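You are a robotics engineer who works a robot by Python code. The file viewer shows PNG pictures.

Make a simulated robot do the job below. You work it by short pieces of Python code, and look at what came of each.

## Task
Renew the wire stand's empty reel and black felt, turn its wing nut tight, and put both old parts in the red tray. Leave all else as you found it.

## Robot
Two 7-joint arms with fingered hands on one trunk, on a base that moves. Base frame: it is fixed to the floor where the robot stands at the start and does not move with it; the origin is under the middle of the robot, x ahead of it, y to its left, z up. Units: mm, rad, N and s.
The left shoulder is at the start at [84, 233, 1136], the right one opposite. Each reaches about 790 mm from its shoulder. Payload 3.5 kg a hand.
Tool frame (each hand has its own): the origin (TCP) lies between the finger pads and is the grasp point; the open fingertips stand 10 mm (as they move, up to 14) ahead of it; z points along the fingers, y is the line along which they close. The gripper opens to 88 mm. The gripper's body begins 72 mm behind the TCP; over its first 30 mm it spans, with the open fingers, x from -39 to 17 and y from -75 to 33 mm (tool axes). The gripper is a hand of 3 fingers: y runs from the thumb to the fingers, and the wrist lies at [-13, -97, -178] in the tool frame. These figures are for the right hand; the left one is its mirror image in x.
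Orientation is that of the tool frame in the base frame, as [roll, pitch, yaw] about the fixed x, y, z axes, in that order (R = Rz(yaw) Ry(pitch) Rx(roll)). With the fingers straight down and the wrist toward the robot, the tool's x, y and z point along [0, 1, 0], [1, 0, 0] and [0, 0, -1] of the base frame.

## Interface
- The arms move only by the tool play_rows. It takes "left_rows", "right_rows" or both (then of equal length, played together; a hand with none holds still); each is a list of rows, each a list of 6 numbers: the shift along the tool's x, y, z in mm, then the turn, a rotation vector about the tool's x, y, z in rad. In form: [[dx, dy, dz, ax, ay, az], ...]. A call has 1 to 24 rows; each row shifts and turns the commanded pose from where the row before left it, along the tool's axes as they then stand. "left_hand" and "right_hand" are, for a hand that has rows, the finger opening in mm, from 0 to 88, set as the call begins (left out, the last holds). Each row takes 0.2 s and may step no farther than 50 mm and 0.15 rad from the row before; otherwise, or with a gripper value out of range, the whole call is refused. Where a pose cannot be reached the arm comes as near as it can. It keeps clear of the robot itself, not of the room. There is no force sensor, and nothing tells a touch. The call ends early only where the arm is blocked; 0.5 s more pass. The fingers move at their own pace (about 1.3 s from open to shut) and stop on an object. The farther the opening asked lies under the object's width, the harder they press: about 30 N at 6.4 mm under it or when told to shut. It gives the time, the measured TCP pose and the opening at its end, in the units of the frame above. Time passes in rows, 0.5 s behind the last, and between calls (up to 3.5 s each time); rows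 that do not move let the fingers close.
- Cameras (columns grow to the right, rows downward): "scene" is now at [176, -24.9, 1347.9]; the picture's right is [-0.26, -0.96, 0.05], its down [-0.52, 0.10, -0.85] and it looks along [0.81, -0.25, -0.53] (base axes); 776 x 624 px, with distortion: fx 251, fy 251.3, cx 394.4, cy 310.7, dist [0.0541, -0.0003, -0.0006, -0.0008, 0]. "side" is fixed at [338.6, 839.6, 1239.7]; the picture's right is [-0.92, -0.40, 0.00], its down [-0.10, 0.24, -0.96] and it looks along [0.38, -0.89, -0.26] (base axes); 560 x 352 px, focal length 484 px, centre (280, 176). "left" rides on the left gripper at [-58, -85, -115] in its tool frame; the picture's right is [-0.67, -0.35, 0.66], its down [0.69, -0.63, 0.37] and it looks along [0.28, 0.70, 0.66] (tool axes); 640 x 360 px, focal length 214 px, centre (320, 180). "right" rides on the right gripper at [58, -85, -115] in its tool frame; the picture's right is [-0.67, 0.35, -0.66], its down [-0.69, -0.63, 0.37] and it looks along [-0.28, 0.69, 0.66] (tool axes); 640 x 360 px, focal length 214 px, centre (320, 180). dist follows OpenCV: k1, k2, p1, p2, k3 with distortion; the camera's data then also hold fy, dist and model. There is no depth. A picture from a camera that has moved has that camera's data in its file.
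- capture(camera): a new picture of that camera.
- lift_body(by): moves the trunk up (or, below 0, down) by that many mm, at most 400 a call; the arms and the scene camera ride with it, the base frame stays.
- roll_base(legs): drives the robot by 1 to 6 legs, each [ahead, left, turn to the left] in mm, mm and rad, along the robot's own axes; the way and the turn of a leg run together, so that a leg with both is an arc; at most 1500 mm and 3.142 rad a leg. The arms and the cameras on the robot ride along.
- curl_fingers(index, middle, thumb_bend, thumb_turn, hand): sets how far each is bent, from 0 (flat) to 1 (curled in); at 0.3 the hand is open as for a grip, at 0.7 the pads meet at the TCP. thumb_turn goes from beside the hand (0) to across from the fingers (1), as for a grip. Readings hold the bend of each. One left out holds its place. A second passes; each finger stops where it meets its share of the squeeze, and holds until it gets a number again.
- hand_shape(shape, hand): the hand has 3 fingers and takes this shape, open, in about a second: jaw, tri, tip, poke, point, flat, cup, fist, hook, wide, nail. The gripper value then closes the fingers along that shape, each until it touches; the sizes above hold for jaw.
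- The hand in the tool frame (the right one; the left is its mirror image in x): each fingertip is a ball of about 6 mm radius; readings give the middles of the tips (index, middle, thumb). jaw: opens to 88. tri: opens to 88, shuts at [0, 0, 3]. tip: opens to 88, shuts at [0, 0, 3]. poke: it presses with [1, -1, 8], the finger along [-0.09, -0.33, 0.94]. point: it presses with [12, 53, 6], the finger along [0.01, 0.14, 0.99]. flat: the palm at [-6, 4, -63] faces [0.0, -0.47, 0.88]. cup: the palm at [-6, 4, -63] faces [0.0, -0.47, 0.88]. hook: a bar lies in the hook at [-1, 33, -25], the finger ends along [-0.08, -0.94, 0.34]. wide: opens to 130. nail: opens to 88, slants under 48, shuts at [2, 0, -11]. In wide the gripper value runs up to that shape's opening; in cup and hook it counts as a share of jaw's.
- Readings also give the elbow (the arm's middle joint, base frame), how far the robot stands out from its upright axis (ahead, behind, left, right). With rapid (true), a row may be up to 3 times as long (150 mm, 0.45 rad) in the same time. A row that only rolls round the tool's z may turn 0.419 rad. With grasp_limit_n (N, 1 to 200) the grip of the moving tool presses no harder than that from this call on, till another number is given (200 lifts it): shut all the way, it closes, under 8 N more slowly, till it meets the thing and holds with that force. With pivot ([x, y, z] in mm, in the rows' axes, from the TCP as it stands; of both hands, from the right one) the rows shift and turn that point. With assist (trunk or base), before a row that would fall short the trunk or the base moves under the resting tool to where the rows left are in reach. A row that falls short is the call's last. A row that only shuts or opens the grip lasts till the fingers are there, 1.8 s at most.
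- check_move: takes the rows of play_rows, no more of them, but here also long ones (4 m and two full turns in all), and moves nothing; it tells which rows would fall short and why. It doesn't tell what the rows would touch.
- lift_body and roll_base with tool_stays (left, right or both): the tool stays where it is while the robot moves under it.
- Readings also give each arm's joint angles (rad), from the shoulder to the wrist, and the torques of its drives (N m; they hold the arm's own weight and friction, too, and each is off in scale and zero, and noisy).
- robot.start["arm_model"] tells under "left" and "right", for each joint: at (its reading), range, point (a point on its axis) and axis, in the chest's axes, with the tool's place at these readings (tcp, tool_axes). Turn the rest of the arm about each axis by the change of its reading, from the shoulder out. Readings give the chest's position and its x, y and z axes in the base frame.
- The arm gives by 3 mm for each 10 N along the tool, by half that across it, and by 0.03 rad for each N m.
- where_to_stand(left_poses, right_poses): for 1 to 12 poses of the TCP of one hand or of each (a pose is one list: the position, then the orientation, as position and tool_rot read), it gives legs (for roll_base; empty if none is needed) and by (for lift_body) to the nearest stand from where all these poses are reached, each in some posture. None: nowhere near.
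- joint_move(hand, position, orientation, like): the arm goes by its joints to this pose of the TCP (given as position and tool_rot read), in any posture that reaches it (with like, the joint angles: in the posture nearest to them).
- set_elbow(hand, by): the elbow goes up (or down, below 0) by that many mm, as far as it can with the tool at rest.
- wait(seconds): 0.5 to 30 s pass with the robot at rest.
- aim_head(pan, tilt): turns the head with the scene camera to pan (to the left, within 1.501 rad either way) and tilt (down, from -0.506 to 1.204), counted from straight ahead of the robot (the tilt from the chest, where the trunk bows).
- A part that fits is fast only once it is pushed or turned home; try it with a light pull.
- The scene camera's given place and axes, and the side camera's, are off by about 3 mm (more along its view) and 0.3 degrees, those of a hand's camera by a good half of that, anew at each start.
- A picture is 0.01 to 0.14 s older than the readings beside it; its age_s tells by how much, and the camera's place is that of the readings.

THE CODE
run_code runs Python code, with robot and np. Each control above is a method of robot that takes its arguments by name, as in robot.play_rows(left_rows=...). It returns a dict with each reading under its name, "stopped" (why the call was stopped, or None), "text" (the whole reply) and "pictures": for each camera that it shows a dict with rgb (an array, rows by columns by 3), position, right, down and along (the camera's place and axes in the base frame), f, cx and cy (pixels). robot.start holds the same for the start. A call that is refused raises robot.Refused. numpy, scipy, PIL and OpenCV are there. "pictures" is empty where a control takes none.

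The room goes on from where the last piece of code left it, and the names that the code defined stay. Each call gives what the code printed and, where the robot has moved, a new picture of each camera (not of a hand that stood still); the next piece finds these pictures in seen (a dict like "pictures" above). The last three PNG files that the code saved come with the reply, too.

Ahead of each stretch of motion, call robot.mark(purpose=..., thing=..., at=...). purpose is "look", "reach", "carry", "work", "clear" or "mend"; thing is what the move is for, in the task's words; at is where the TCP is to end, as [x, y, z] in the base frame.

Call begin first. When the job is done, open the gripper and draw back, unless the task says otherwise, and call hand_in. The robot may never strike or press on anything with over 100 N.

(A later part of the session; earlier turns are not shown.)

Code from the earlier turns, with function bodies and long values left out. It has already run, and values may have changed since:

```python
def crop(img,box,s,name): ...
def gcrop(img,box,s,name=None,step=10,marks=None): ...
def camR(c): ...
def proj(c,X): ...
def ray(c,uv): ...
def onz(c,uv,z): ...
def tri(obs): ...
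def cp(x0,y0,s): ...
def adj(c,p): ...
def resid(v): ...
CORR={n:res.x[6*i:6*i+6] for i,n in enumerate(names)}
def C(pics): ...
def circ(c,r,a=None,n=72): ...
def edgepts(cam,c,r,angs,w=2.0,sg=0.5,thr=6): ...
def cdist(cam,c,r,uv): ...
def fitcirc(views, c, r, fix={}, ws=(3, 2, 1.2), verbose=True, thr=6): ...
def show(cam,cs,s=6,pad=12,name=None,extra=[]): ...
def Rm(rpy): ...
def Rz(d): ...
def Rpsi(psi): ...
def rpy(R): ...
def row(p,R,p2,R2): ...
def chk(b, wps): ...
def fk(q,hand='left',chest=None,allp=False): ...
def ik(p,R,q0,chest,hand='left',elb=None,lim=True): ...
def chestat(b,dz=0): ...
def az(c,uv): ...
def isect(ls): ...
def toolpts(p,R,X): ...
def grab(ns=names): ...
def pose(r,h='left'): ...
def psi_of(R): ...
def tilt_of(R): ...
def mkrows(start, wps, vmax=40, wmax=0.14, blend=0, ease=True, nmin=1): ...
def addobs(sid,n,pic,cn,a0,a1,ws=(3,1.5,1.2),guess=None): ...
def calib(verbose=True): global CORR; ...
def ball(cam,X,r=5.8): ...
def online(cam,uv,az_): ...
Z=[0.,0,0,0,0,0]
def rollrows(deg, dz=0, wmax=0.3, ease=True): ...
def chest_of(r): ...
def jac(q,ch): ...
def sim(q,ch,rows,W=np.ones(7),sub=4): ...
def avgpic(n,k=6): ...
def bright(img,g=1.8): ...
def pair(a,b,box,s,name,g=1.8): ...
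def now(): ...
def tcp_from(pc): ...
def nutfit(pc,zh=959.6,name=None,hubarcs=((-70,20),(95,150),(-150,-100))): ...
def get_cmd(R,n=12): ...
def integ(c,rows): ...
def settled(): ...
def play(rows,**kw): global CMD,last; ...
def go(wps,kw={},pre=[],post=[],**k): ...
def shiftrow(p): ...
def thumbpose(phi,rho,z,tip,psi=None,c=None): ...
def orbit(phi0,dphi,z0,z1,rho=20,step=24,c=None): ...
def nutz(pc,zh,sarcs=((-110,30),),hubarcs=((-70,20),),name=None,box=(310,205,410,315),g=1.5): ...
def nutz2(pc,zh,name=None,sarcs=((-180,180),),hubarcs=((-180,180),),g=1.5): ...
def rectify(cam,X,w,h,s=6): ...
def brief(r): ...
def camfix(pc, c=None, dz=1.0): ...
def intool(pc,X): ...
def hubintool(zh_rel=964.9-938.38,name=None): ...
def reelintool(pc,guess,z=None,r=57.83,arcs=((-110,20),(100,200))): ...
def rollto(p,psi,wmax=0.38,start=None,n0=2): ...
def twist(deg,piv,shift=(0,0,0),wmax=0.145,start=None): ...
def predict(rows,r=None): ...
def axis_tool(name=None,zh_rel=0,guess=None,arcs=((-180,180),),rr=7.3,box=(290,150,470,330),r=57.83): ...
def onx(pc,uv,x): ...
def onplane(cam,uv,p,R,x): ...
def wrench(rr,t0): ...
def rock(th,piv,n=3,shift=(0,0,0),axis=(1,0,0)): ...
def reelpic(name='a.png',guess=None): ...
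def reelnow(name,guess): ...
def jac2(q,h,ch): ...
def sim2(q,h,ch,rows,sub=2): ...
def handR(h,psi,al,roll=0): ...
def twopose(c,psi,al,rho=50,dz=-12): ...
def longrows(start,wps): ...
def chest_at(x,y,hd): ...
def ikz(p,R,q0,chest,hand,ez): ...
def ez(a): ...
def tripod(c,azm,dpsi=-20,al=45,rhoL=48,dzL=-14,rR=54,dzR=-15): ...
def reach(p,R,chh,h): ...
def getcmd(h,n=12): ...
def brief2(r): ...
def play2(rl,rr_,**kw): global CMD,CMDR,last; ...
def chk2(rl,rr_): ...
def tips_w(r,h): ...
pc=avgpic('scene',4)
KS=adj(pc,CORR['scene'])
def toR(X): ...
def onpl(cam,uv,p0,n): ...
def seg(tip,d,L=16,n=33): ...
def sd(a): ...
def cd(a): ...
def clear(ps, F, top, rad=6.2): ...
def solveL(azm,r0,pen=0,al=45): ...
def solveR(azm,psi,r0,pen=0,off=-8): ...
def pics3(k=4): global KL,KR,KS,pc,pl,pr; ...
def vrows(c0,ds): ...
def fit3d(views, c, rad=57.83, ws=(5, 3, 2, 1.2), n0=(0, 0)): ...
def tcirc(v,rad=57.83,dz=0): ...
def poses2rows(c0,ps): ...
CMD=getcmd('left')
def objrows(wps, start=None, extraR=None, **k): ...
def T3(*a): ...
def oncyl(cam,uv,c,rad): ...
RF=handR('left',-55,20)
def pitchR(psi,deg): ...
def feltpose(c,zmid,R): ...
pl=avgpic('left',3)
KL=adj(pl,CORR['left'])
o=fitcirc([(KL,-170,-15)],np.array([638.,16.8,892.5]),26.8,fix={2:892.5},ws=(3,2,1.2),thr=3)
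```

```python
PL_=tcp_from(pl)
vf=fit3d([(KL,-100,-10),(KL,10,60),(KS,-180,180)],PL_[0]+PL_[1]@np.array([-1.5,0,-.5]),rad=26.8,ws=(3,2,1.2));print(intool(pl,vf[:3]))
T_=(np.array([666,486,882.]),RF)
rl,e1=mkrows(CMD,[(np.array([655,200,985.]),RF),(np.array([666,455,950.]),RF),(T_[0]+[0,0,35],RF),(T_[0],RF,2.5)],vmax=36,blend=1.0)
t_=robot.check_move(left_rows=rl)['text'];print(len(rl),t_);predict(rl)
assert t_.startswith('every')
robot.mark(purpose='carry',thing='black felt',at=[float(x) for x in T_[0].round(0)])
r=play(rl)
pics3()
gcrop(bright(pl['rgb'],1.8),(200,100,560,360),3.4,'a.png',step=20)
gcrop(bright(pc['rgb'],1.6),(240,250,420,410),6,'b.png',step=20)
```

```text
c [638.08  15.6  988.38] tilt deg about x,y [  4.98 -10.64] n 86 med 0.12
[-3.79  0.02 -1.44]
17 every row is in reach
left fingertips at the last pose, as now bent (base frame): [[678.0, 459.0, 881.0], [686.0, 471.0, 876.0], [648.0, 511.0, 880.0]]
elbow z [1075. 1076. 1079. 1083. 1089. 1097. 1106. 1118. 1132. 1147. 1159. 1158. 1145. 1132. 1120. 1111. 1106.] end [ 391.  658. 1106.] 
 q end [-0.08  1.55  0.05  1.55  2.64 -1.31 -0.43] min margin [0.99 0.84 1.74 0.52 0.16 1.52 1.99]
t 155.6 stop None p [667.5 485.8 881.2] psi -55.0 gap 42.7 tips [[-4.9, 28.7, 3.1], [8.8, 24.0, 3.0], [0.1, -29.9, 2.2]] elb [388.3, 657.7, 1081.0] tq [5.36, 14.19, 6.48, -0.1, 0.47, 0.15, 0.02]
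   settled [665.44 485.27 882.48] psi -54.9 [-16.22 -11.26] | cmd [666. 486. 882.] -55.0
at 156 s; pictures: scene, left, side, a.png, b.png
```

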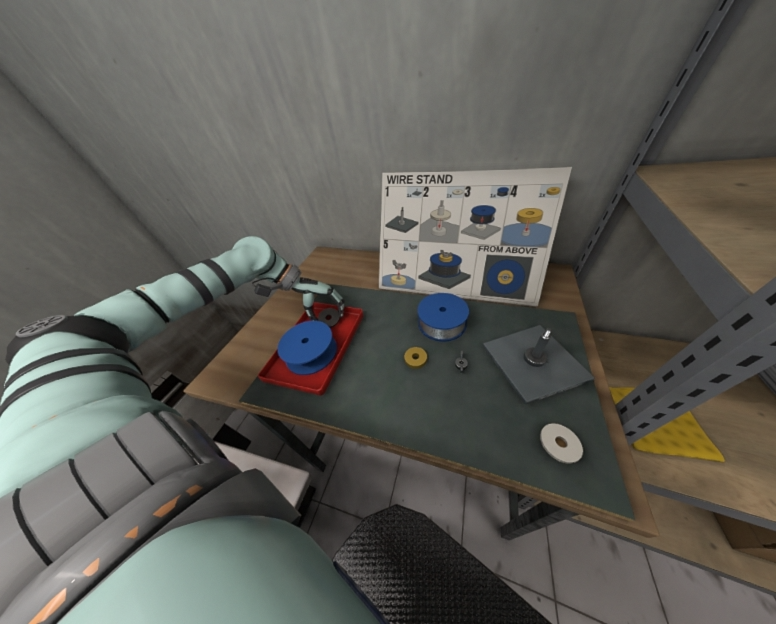

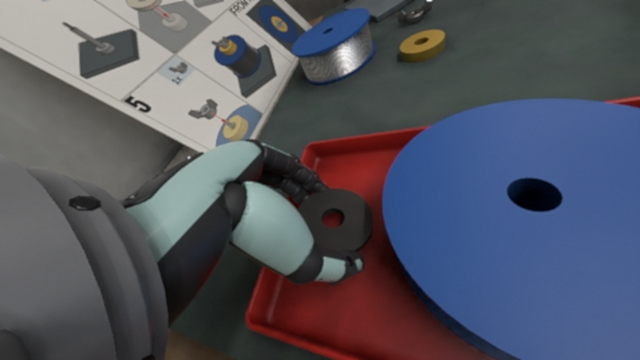

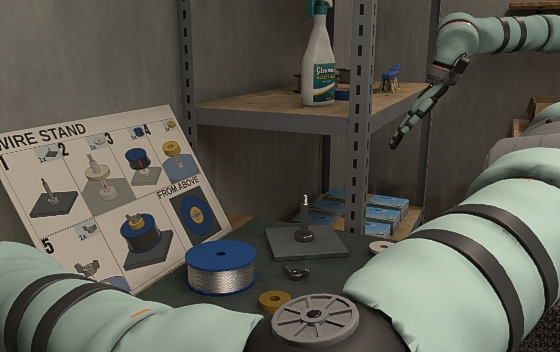

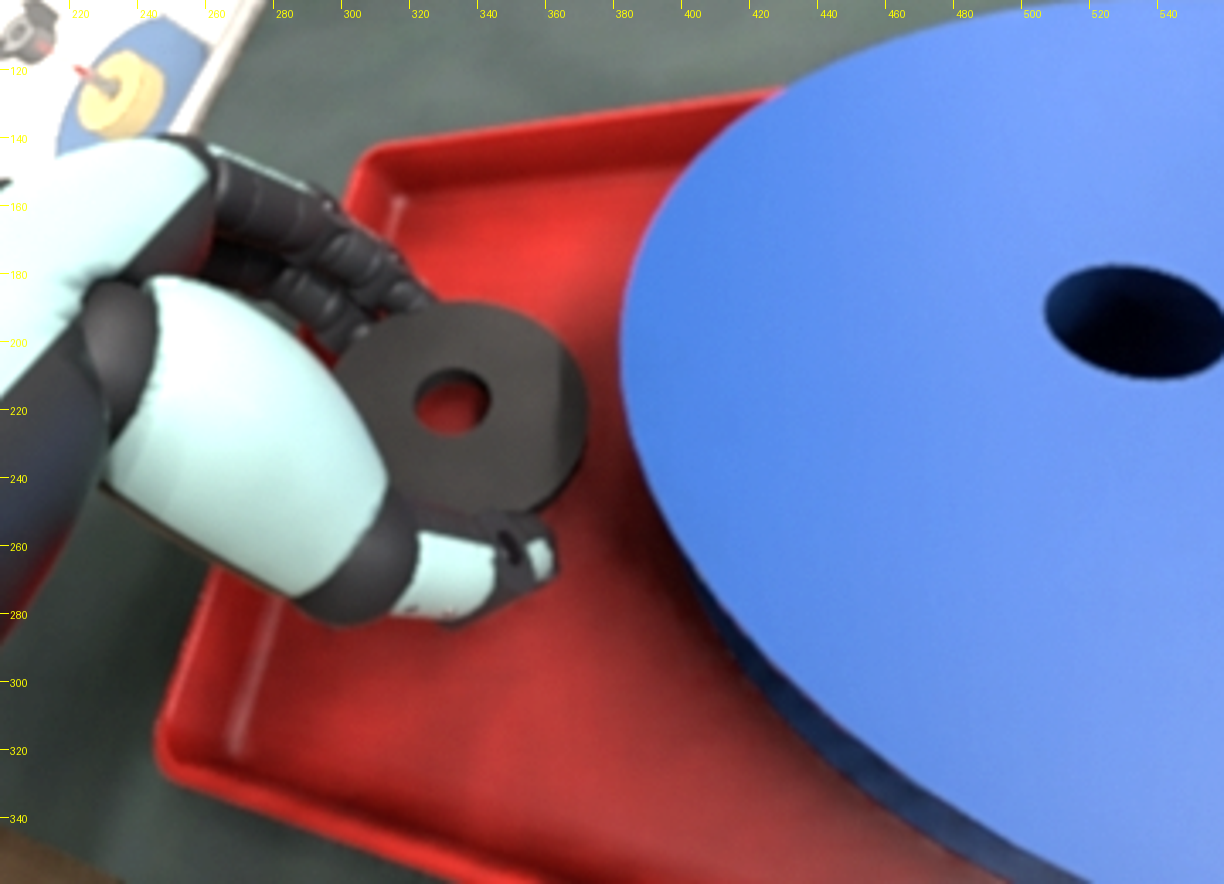

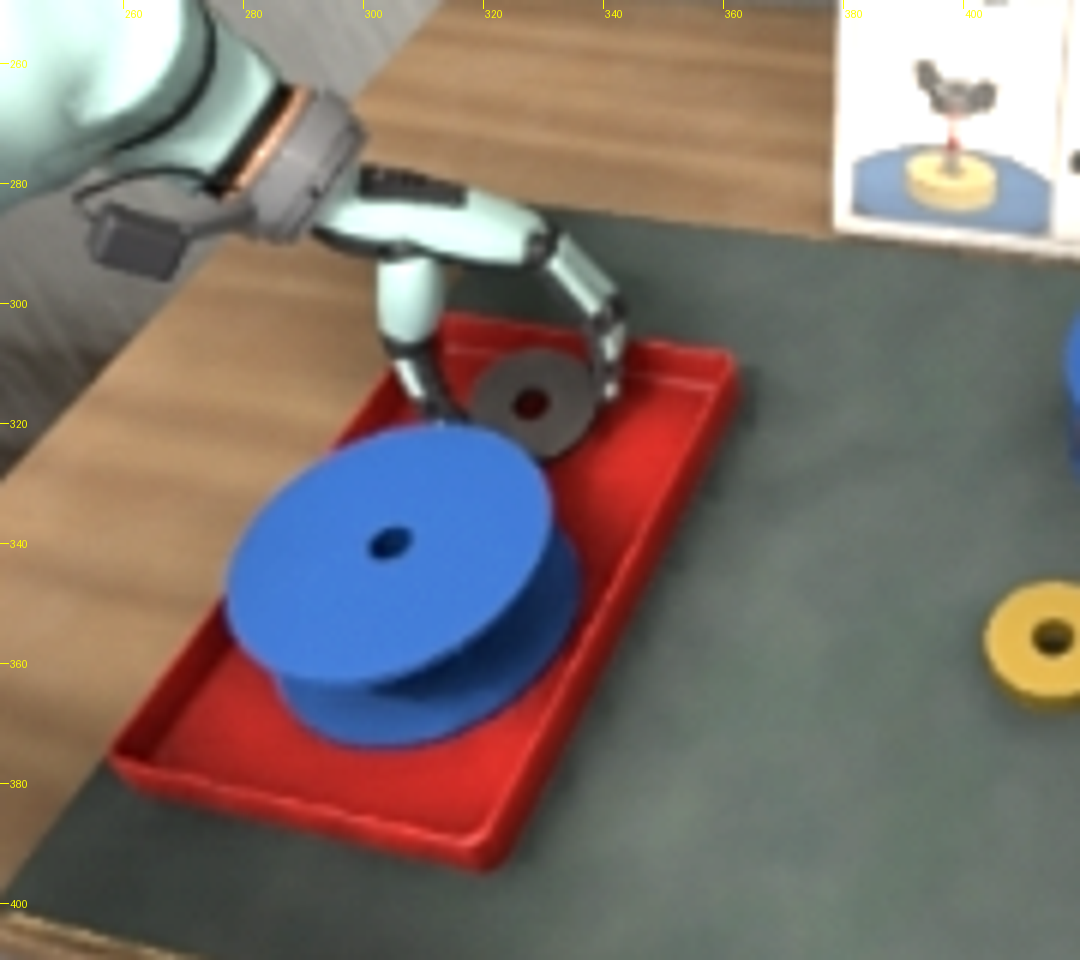

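```python
robot.mark(purpose='carry',thing='black felt',at=[660.,486.,879.])
r=play([shiftrow(CMD[0]+[-6,0,-3])])
robot.mark(purpose='clear',thing='black felt',at=[660.,486.,945.])
r=go([(CMD[0]+[0,0,66],RF)],pre=[Z,Z,Z],kw=dict(left_hand=62),vmax=28)
pl=avgpic('left',2);gcrop(bright(pl['rgb'],1.8),(200,100,560,360),3.4,'a.png',step=20)
RN=Rpsi(-70);NF=np.array([487.1,-3.8,873.6])
GN=(NF-RN@np.array([0.8,-0.3,3.0]),RN)
rl,e1=mkrows(CMD,[(np.array([645,330,970.]),handR('left',-60,12)),(np.array([605,170,965.]),handR('left',-66,4)),(GN[0]+[15,25,62],RN),(GN[0]+[0,0,28],RN,1.6)],vmax=42,blend=1.2)
t_=robot.check_move(left_rows=rl)['text'];print(len(rl),t_);predict(rl)
assert t_.startswith('every')
robot.mark(purpose='reach',thing='new felt',at=[float(x) for x in GN[0].round(0)])
r=play(rl,left_hand=72)
pics3()
o=fitcirc([(KL,-110,70)],np.array([487.1,-3.8,876.6]),27.2,fix={3:27.2},ws=(4,3,2,1.2))
oh=fitcirc([(KL,-180,180)],o[:3],7.5,fix={2:876.6},ws=(2,1.2))
o=fitcirc([(KL,-110,70)],o[:3],27.2,fix={2:876.6},ws=(4,3,2,1.2))
PL_=tcp_from(pl);print(PL_[0]-CMD[0],'in cmd',CMD[0]+CMD[1]@intool(pl,o[:3]))
gcrop(bright(pl['rgb'],1.3),(260,150,440,320),6,'b.png',step=10,marks=[proj(KL,circ(o,o[3])),proj(KL,circ(o[:3]-[0,0,6],o[3])),proj(KL,circ(o,7.5))])
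```

```text
t 156.2 stop None p [660.9 486.4 879.7] psi -54.9 gap 42.9 tips [[-4.9, 28.7, 3.1], [8.8, 24.0, 3.0], [0.1, -29.9, 2.2]] elb [383.2, 657.7, 1085.0] tq [4.95, 12.8, 5.72, -0.39, 0.36, -0.13, 0.0]
   settled [660.08 484.9  880.67] psi -54.9 [-15.99 -11.2 ] | cmd [660. 486. 879.] -55.0
7 rows
t 158.9 stop None p [660.8 486.2 944.4] psi -55.0 gap 61.0 tips [[-4.9, 37.1, 2.5], [9.6, 37.7, 2.5], [0.3, -38.1, 2.9]] elb [379.8, 660.3, 1110.4] tq [5.74, 13.91, 6.56, -0.79, 0.49, 0.11, -0.01]
   settled [659.54 486.11 946.1 ] psi -55.0 [-16.18 -11.18] | cmd [660. 486. 945.] -55.0
15 every row is in reach
left fingertips at the last pose, as now bent (base frame): [[495.0, -41.0, 902.0], [508.0, -37.0, 902.0], [474.0, 31.0, 903.0]]
elbow z [1112. 1121. 1134. 1144. 1133. 1114. 1097. 1084. 1073. 1065. 1058. 1052. 1043. 1030. 1023.] end [ 576.  349. 1023.] 
 q end [ 1.27  0.56 -1.09  2.17  1.3  -1.66  1.36] min margin [1.   0.9  1.48 0.23 0.27 1.2  1.64]
t 162.8 stop None p [487.2  -6.1 906.3] psi -70.0 gap 70.3 tips [[-3.9, 41.7, 2.5], [9.0, 41.5, 3.0], [0.3, -42.5, 2.3]] elb [580.6, 345.1, 1023.4] tq [12.3, 3.26, 5.84, 1.09, -0.11, 0.04, -0.01]
   settled [487.76  -5.38 906.49] psi -69.9 [-0.39 -0.05] | cmd [486.45  -4.36 904.6 ] -70.0
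[488.47  -3.76 876.46  27.2 ] n 43 med 0.06
[488.38  -3.6  876.6    7.55] n 90 med 0.04
[488.39  -3.7  876.6   27.17] n 43 med 0.06
[ 1.31 -1.02  1.89] in cmd [487.28  -2.66 874.72]
at 163 s; pictures: scene, left, side, a.png, b.png
```

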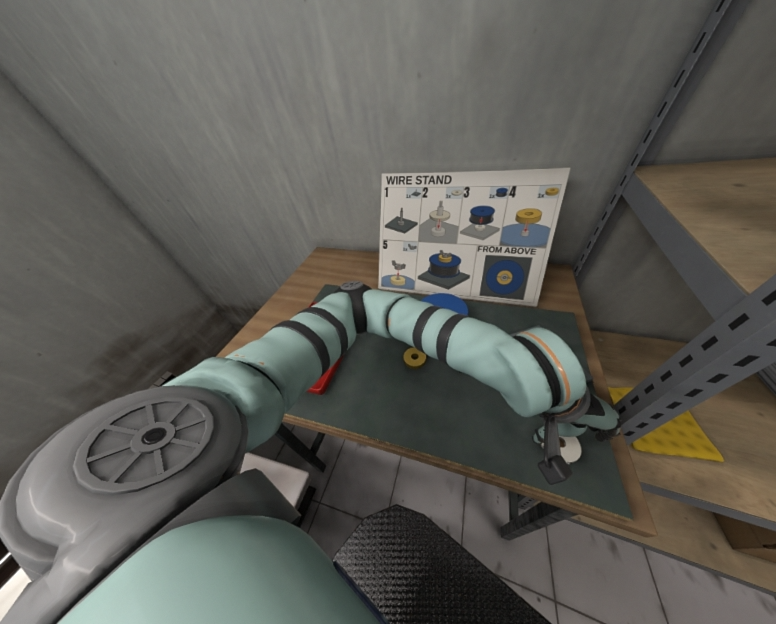

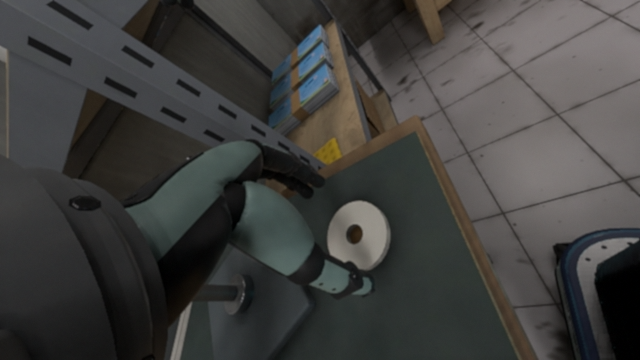

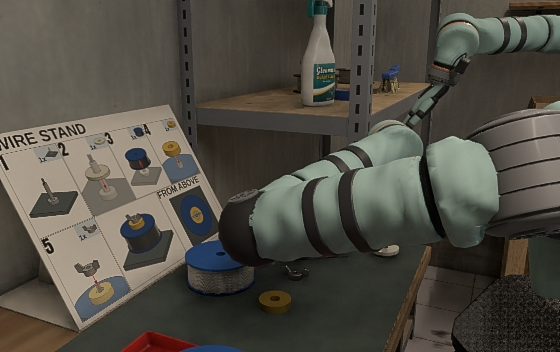

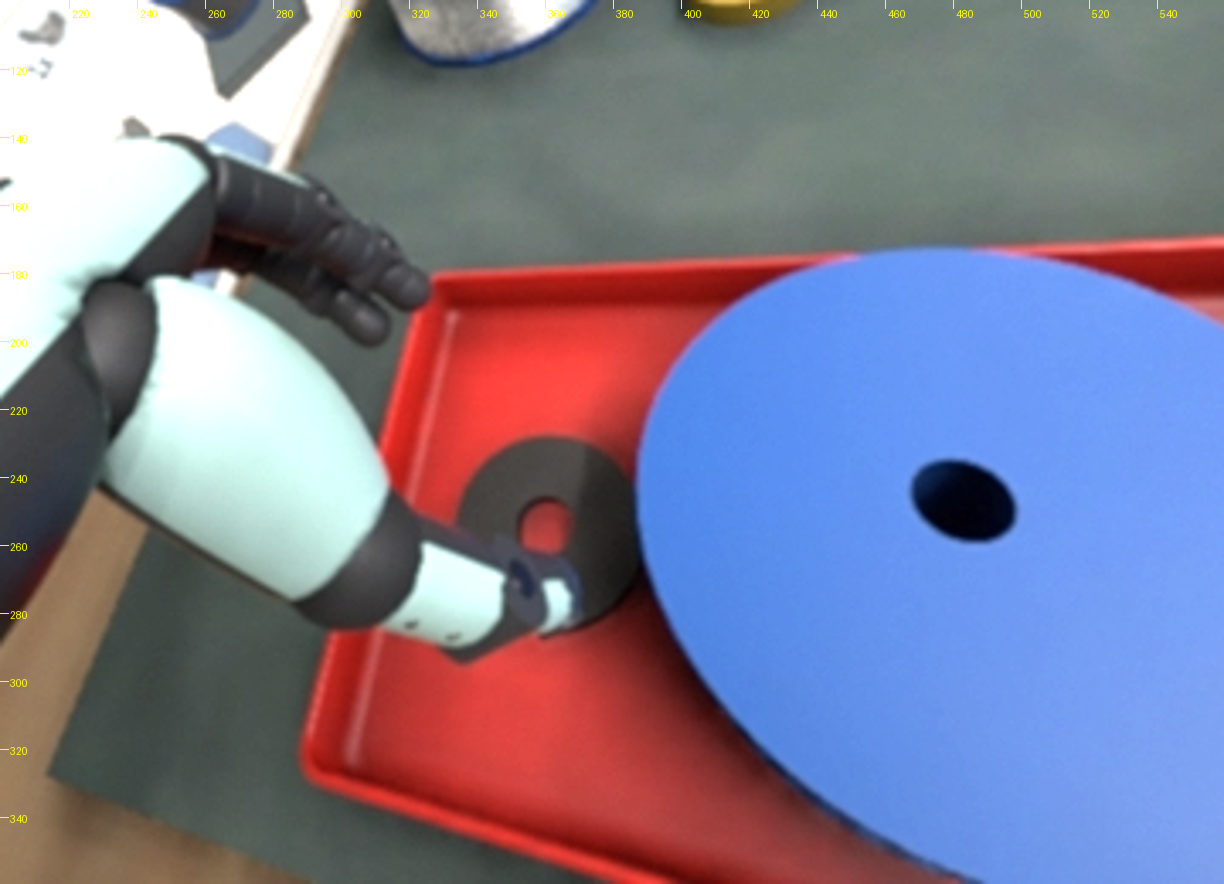

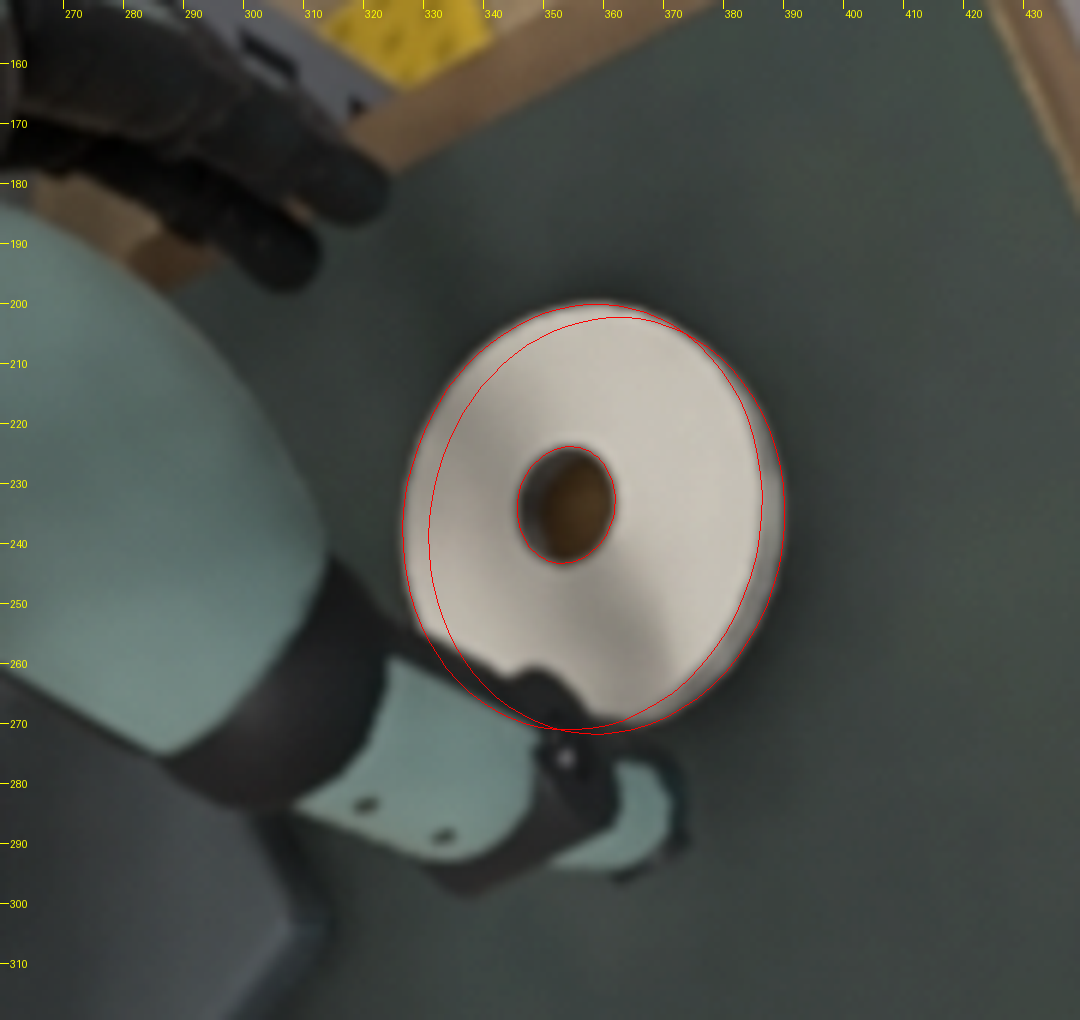

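```python
GN=(np.array([487.28,-2.66,871.7])-RN@np.array([0.9,-0.3,2.6]),RN)
robot.mark(purpose='reach',thing='new felt',at=[float(x) for x in GN[0].round(0)])
r=go([GN],vmax=10)
def feltnow(guess,name=None):
    global pl,KL
    pl=avgpic('left',3);KL=adj(pl,CORR['left']);p,R=tcp_from(pl)
    o=fitcirc([(KL,-125,55)],p+R@np.array(guess,float),27.2,fix={3:27.2},ws=(4,3,2,1.2));u=intool(pl,o[:3]);print('felt top in tool',u)
    oh=fitcirc([(KL,-180,180)],o[:3],7.5,fix={2:o[2]},ws=(2,1.2),verbose=False);print(' hole in tool',intool(pl,oh[:3]),oh[3])
    if name: gcrop(bright(pl['rgb'],1.3),(250,140,430,310),6,name,step=10,marks=[proj(KL,circ(o,o[3])),proj(KL,circ(o[:3]-[0,0,6],o[3])),proj(KL,circ(o,7.5))])
    return u
u=feltnow((0.9,-0.3,-0.4),'a.png')
d=u-[0.9,-0.3,-0.4]
if np.linalg.norm(d)<3:
    r=play([[float(x) for x in d]+[0,0,0]]+[Z]*5,left_hand=0,grasp_limit_n=8)
    u=feltnow((0.9,-0.3,-0.4),'b.png')
```

```text
5 rows
t 164.3 stop None p [486.8  -3.7 875. ] psi -69.9 gap 70.3 tips [[-3.9, 41.7, 2.5], [9.0, 41.5, 3.0], [0.3, -42.5, 2.3]] elb [571.2, 356.1, 1004.5] tq [12.6, 2.79, 5.83, 1.41, -0.11, 0.0, 0.03]
   settled [487.68  -4.52 875.03] psi -69.9 [-0.37  0.02] | cmd [486.54  -3.25 874.3 ] -70.0
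[488.44  -5.52 875.2   27.2 ] n 35 med 0.07
felt top in tool [ 0.36  1.2  -0.18]
 hole in tool [ 0.49  0.97 -0.18] 7.614146845564891
t 166.0 stop None p [487.4  -5.8 875.2] psi -69.9 gap 45.3 tips [[-4.8, 29.2, 3.1], [9.2, 28.8, 3.0], [0.0, -28.5, 2.9]] elb [569.3, 354.8, 1001.3] tq [12.56, 2.41, 5.59, 1.28, -0.11, -0.01, 0.0]
   settled [486.35  -5.48 873.7 ] psi -69.8 [-0.5  -0.02] | cmd [486.55  -4.85 874.08] -70.0
[487.45  -5.89 874.32  27.2 ] n 32 med 0.11
felt top in tool [ 0.89  0.76 -0.63]
 hole in tool [ 1.18  0.67 -0.63] 7.649624434990275
at 166 s; pictures: scene, left, side, a.png, b.png
```

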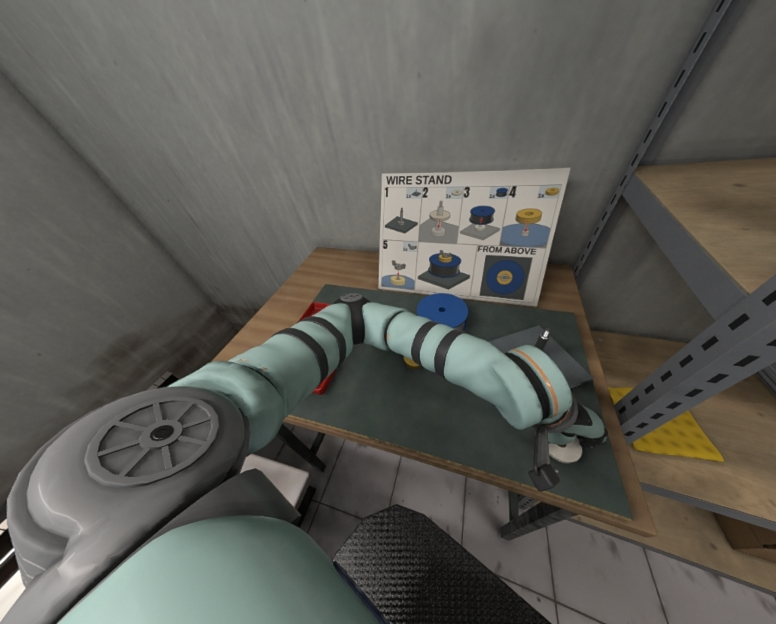

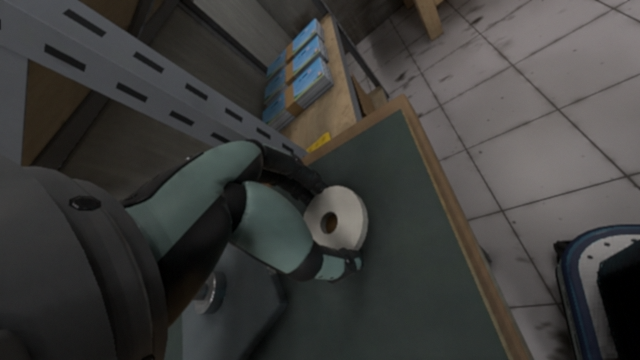

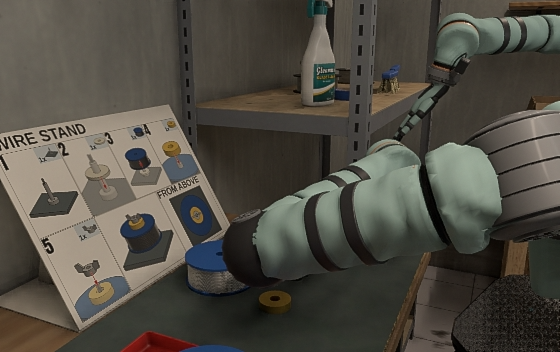

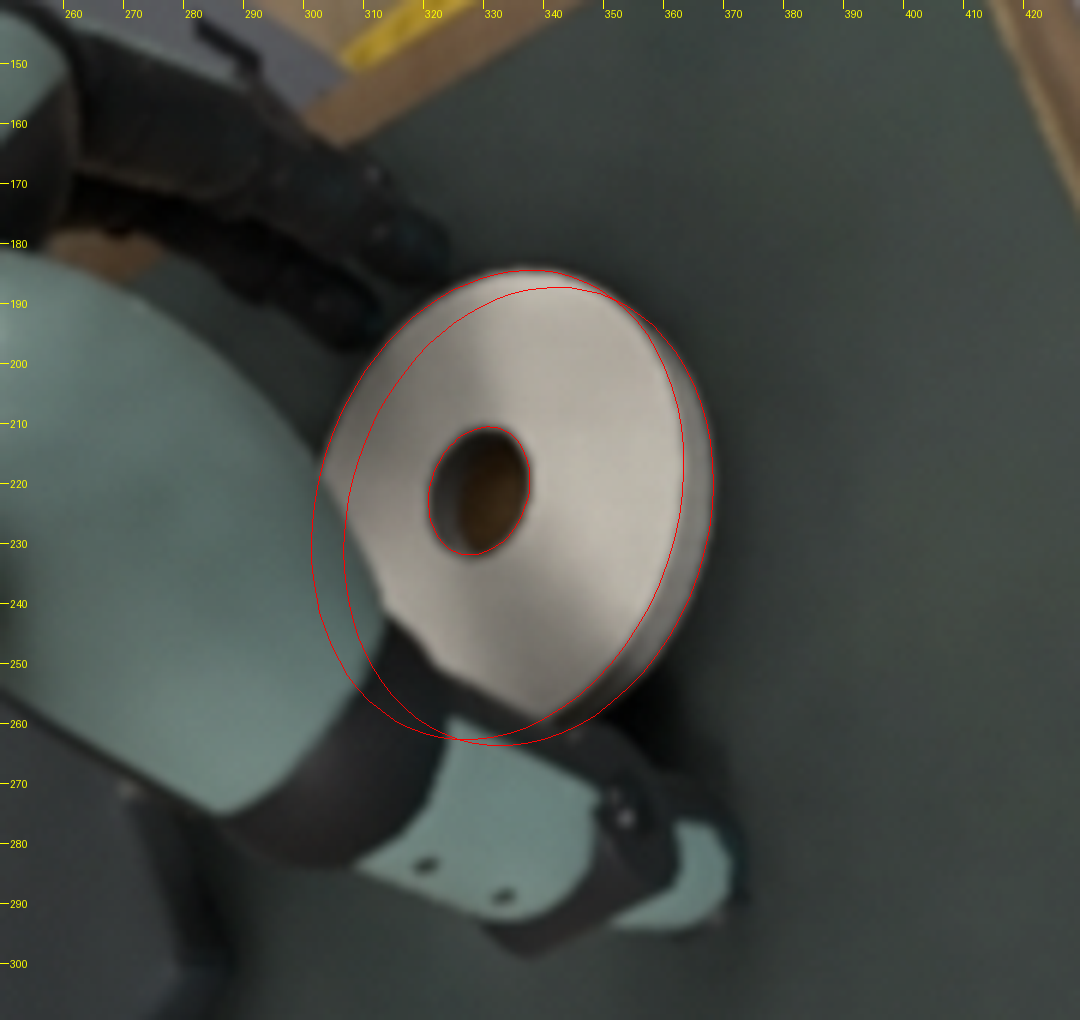

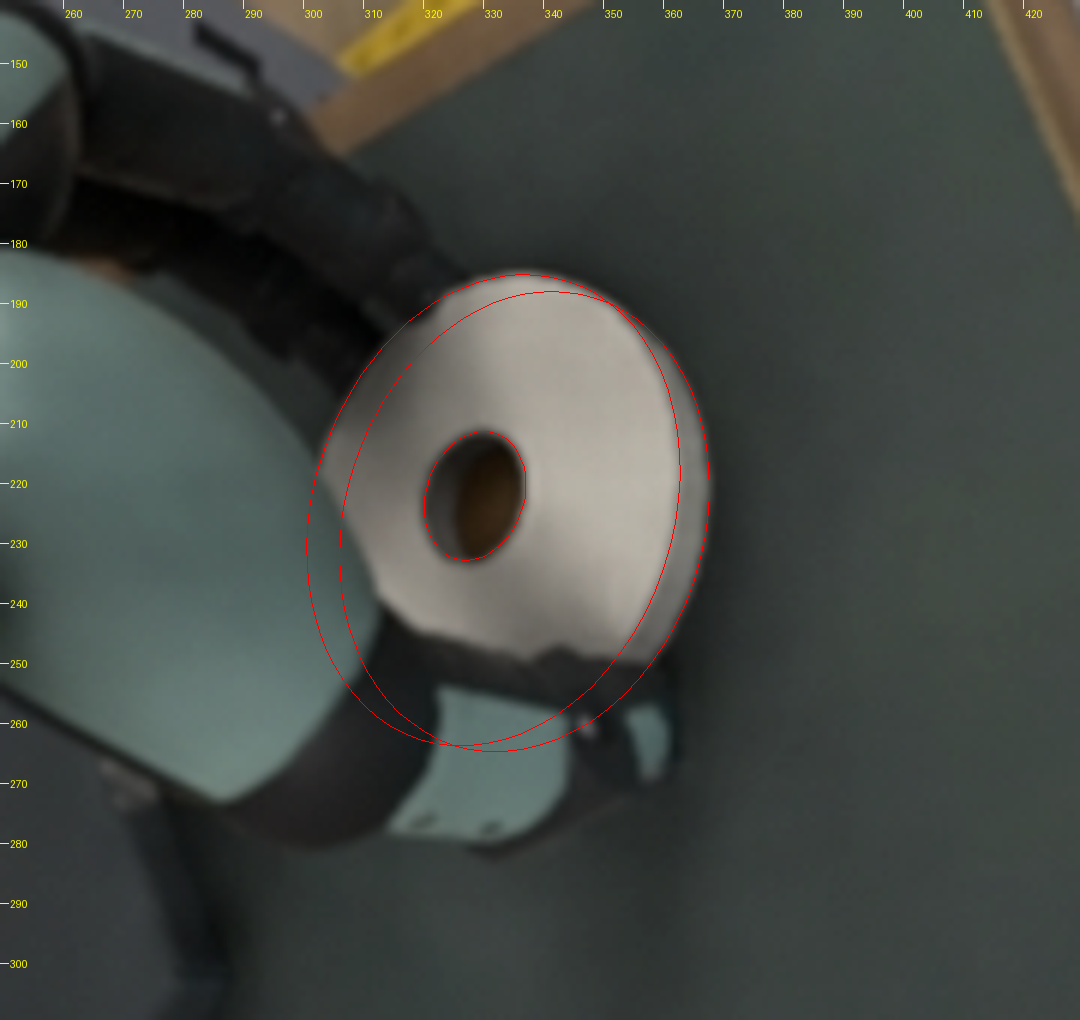

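```python
AXC=np.array([638.1,16.9,0])
T_=AXC+[0,0,976]-RN@np.array([1.0,0.7,0])
pre=vrows(CMD,[(0,0,2),(0,0,5),(0,0,9)])
rl,e1=mkrows(integ(CMD,pre),[(CMD[0]+[10,2,60],RN),(np.array([575,8,992.]),RN),(T_+[0,0,14],RN),(T_,RN,2)],vmax=26,blend=1.0)
rl=pre+rl
print(np.array([integ(CMD,rl[:i+1])[0] for i in range(len(rl))]).round().T)
robot.mark(purpose='carry',thing='new felt',at=[float(x) for x in (AXC+[0,0,903]).round(0)])
r=play(rl)
u=feltnow((0.9,0.7,-0.6),'a.png')
pics3()
gcrop(bright(pl['rgb'],1.5),(250,140,520,360),4,'b.png',step=20,marks=[proj(KL,circ((639.3,16,886.5),20))])
gcrop(bright(pc['rgb'],1.6),(470,260,610,420),6,'c.png',step=20)
```

```text
[[487. 487. 487. 489. 498. 513. 533. 554. 576. 600. 623. 637. 637.]
 [ -5.  -5.  -5.  -4.  -3.  -1.   2.   5.   8.  12.  15.  17.  17.]
 [876. 881. 890. 903. 926. 946. 961. 976. 987. 991. 989. 982. 976.]]
t 169.1 stop None p [637.9  16.2 975.7] psi -70.0 gap 45.0 tips [[-4.8, 29.2, 3.1], [9.2, 28.8, 3.0], [0.0, -28.5, 2.9]] elb [592.6, 387.1, 1070.7] tq [15.41, 4.5, 6.4, 0.02, 0.04, 0.09, -0.01]
   settled [638.93  16.38 975.41] psi -70.0 [-0.09  0.05] | cmd [636.92  17.22 976.  ] -70.0
[639.68  16.63 976.69  27.2 ] n 32 med 0.12
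felt top in tool [ 0.8   0.01 -1.28]
 hole in tool [ 0.86  0.19 -1.28] 7.727556993950528
at 169 s; pictures: scene, left, side, a.png, b.png, c.png
```

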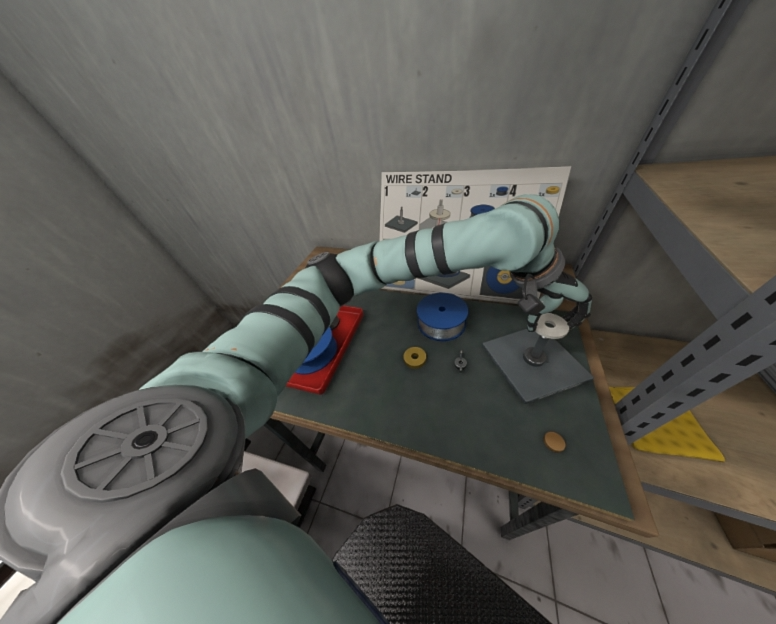

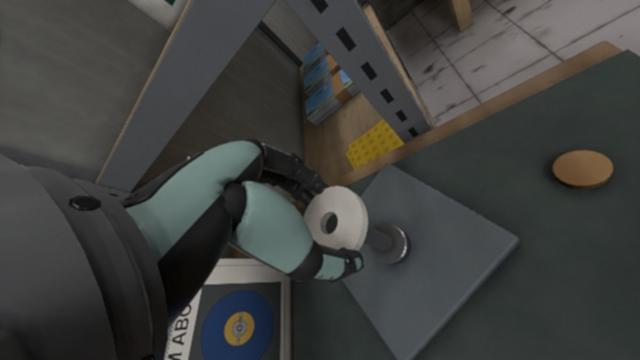

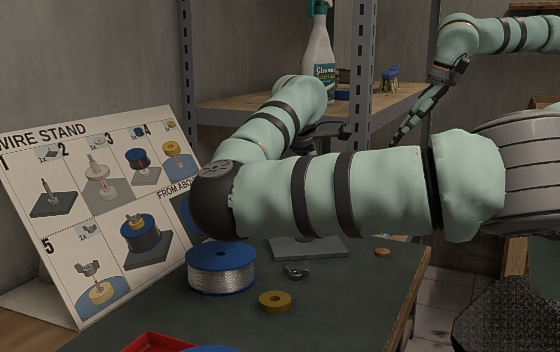

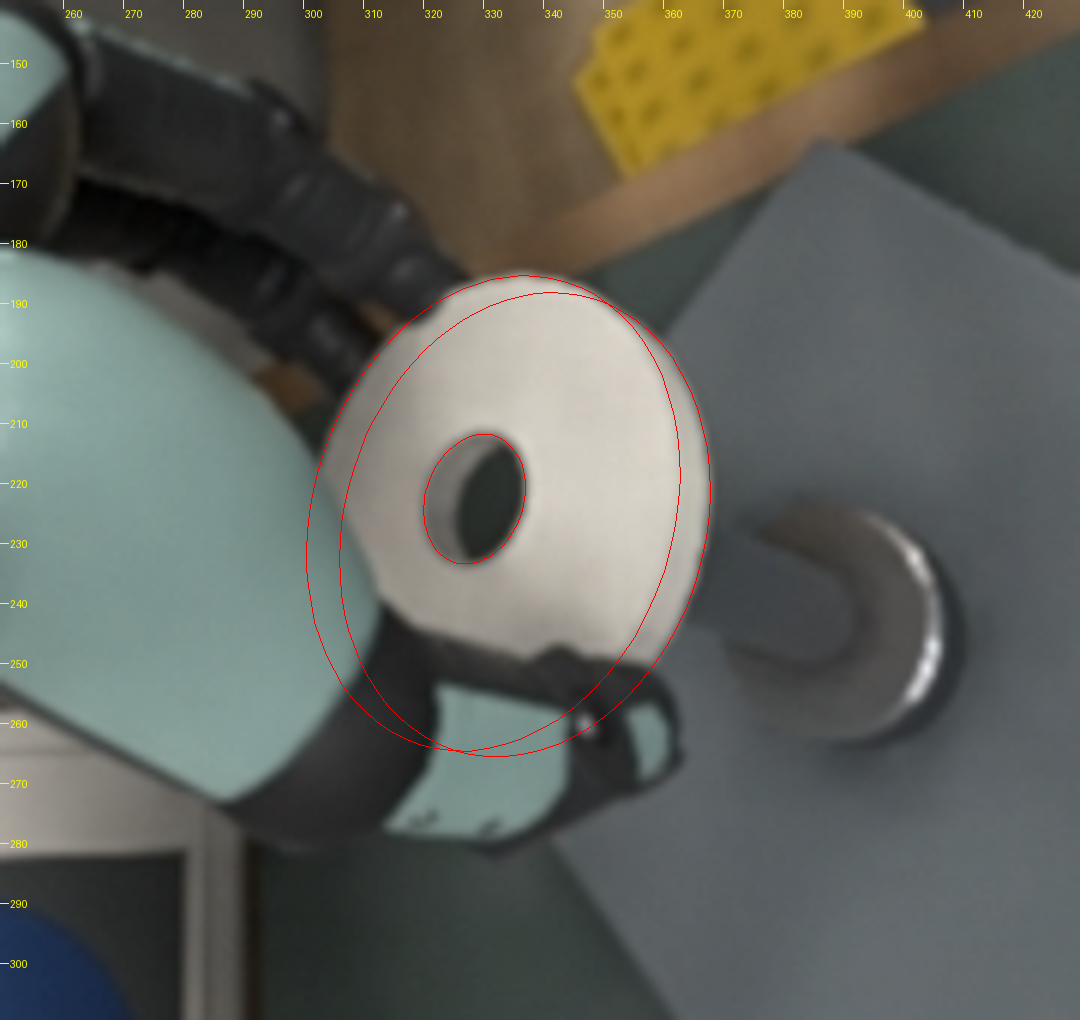

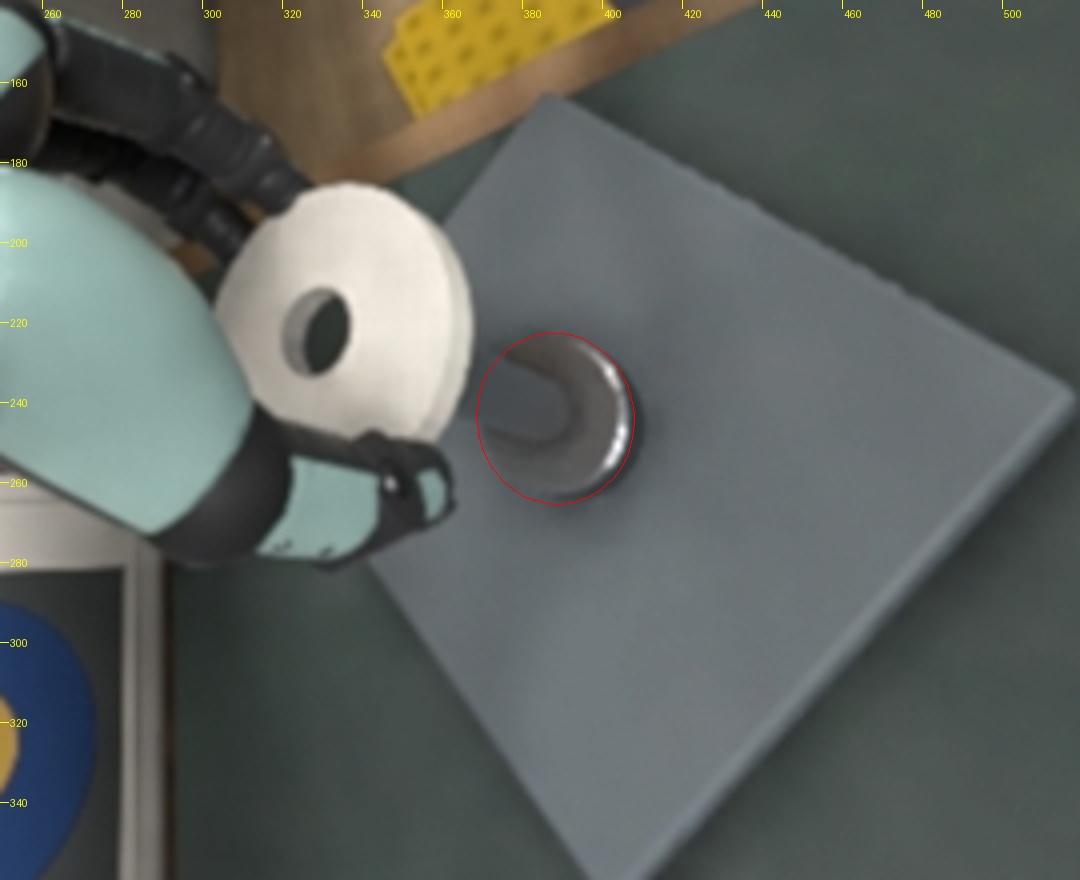

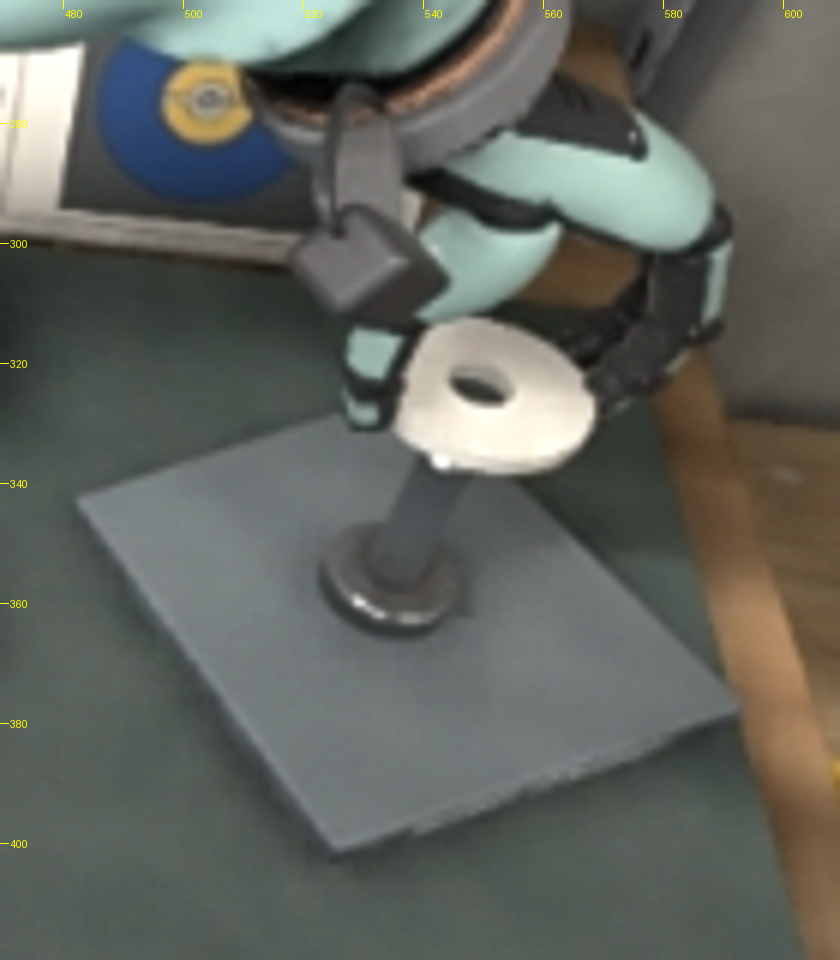

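```python
ds=[(-0.2,-0.4,-4)]+[(0,0,-d) for d in (7,7,5,4,4,6,9,9,8,5,3)]
print(CMD[0]+np.sum(ds,0))
r=play(vrows(CMD,ds))
u=feltnow((0.9,0.2,-1),'a.png')
pics3()
gcrop(bright(pc['rgb'],1.6),(470,270,610,420),6,'c.png',step=20)
```

```text
[636.72  16.82 905.  ]
t 171.9 stop None p [638.   16.2 905.3] psi -70.0 gap 44.5 tips [[-5.1, 29.0, 3.0], [8.8, 28.7, 4.3], [0.0, -28.5, 2.9]] elb [578.1, 391.1, 1018.6] tq [13.27, 5.69, 5.68, 0.86, 0.11, -0.19, -0.07]
   settled [636.95  17.32 905.52] psi -69.9 [-0.05  0.1 ] | cmd [636.72  16.82 905.  ] -70.0
[637.29  18.05 907.38  27.2 ] n 24 med 0.13
felt top in tool [ 0.57 -0.57 -1.86]
 hole in tool [ 0.69  0.3  -1.86] 8.111183805492582
at 172 s; pictures: scene, left, side, a.png, c.png
```

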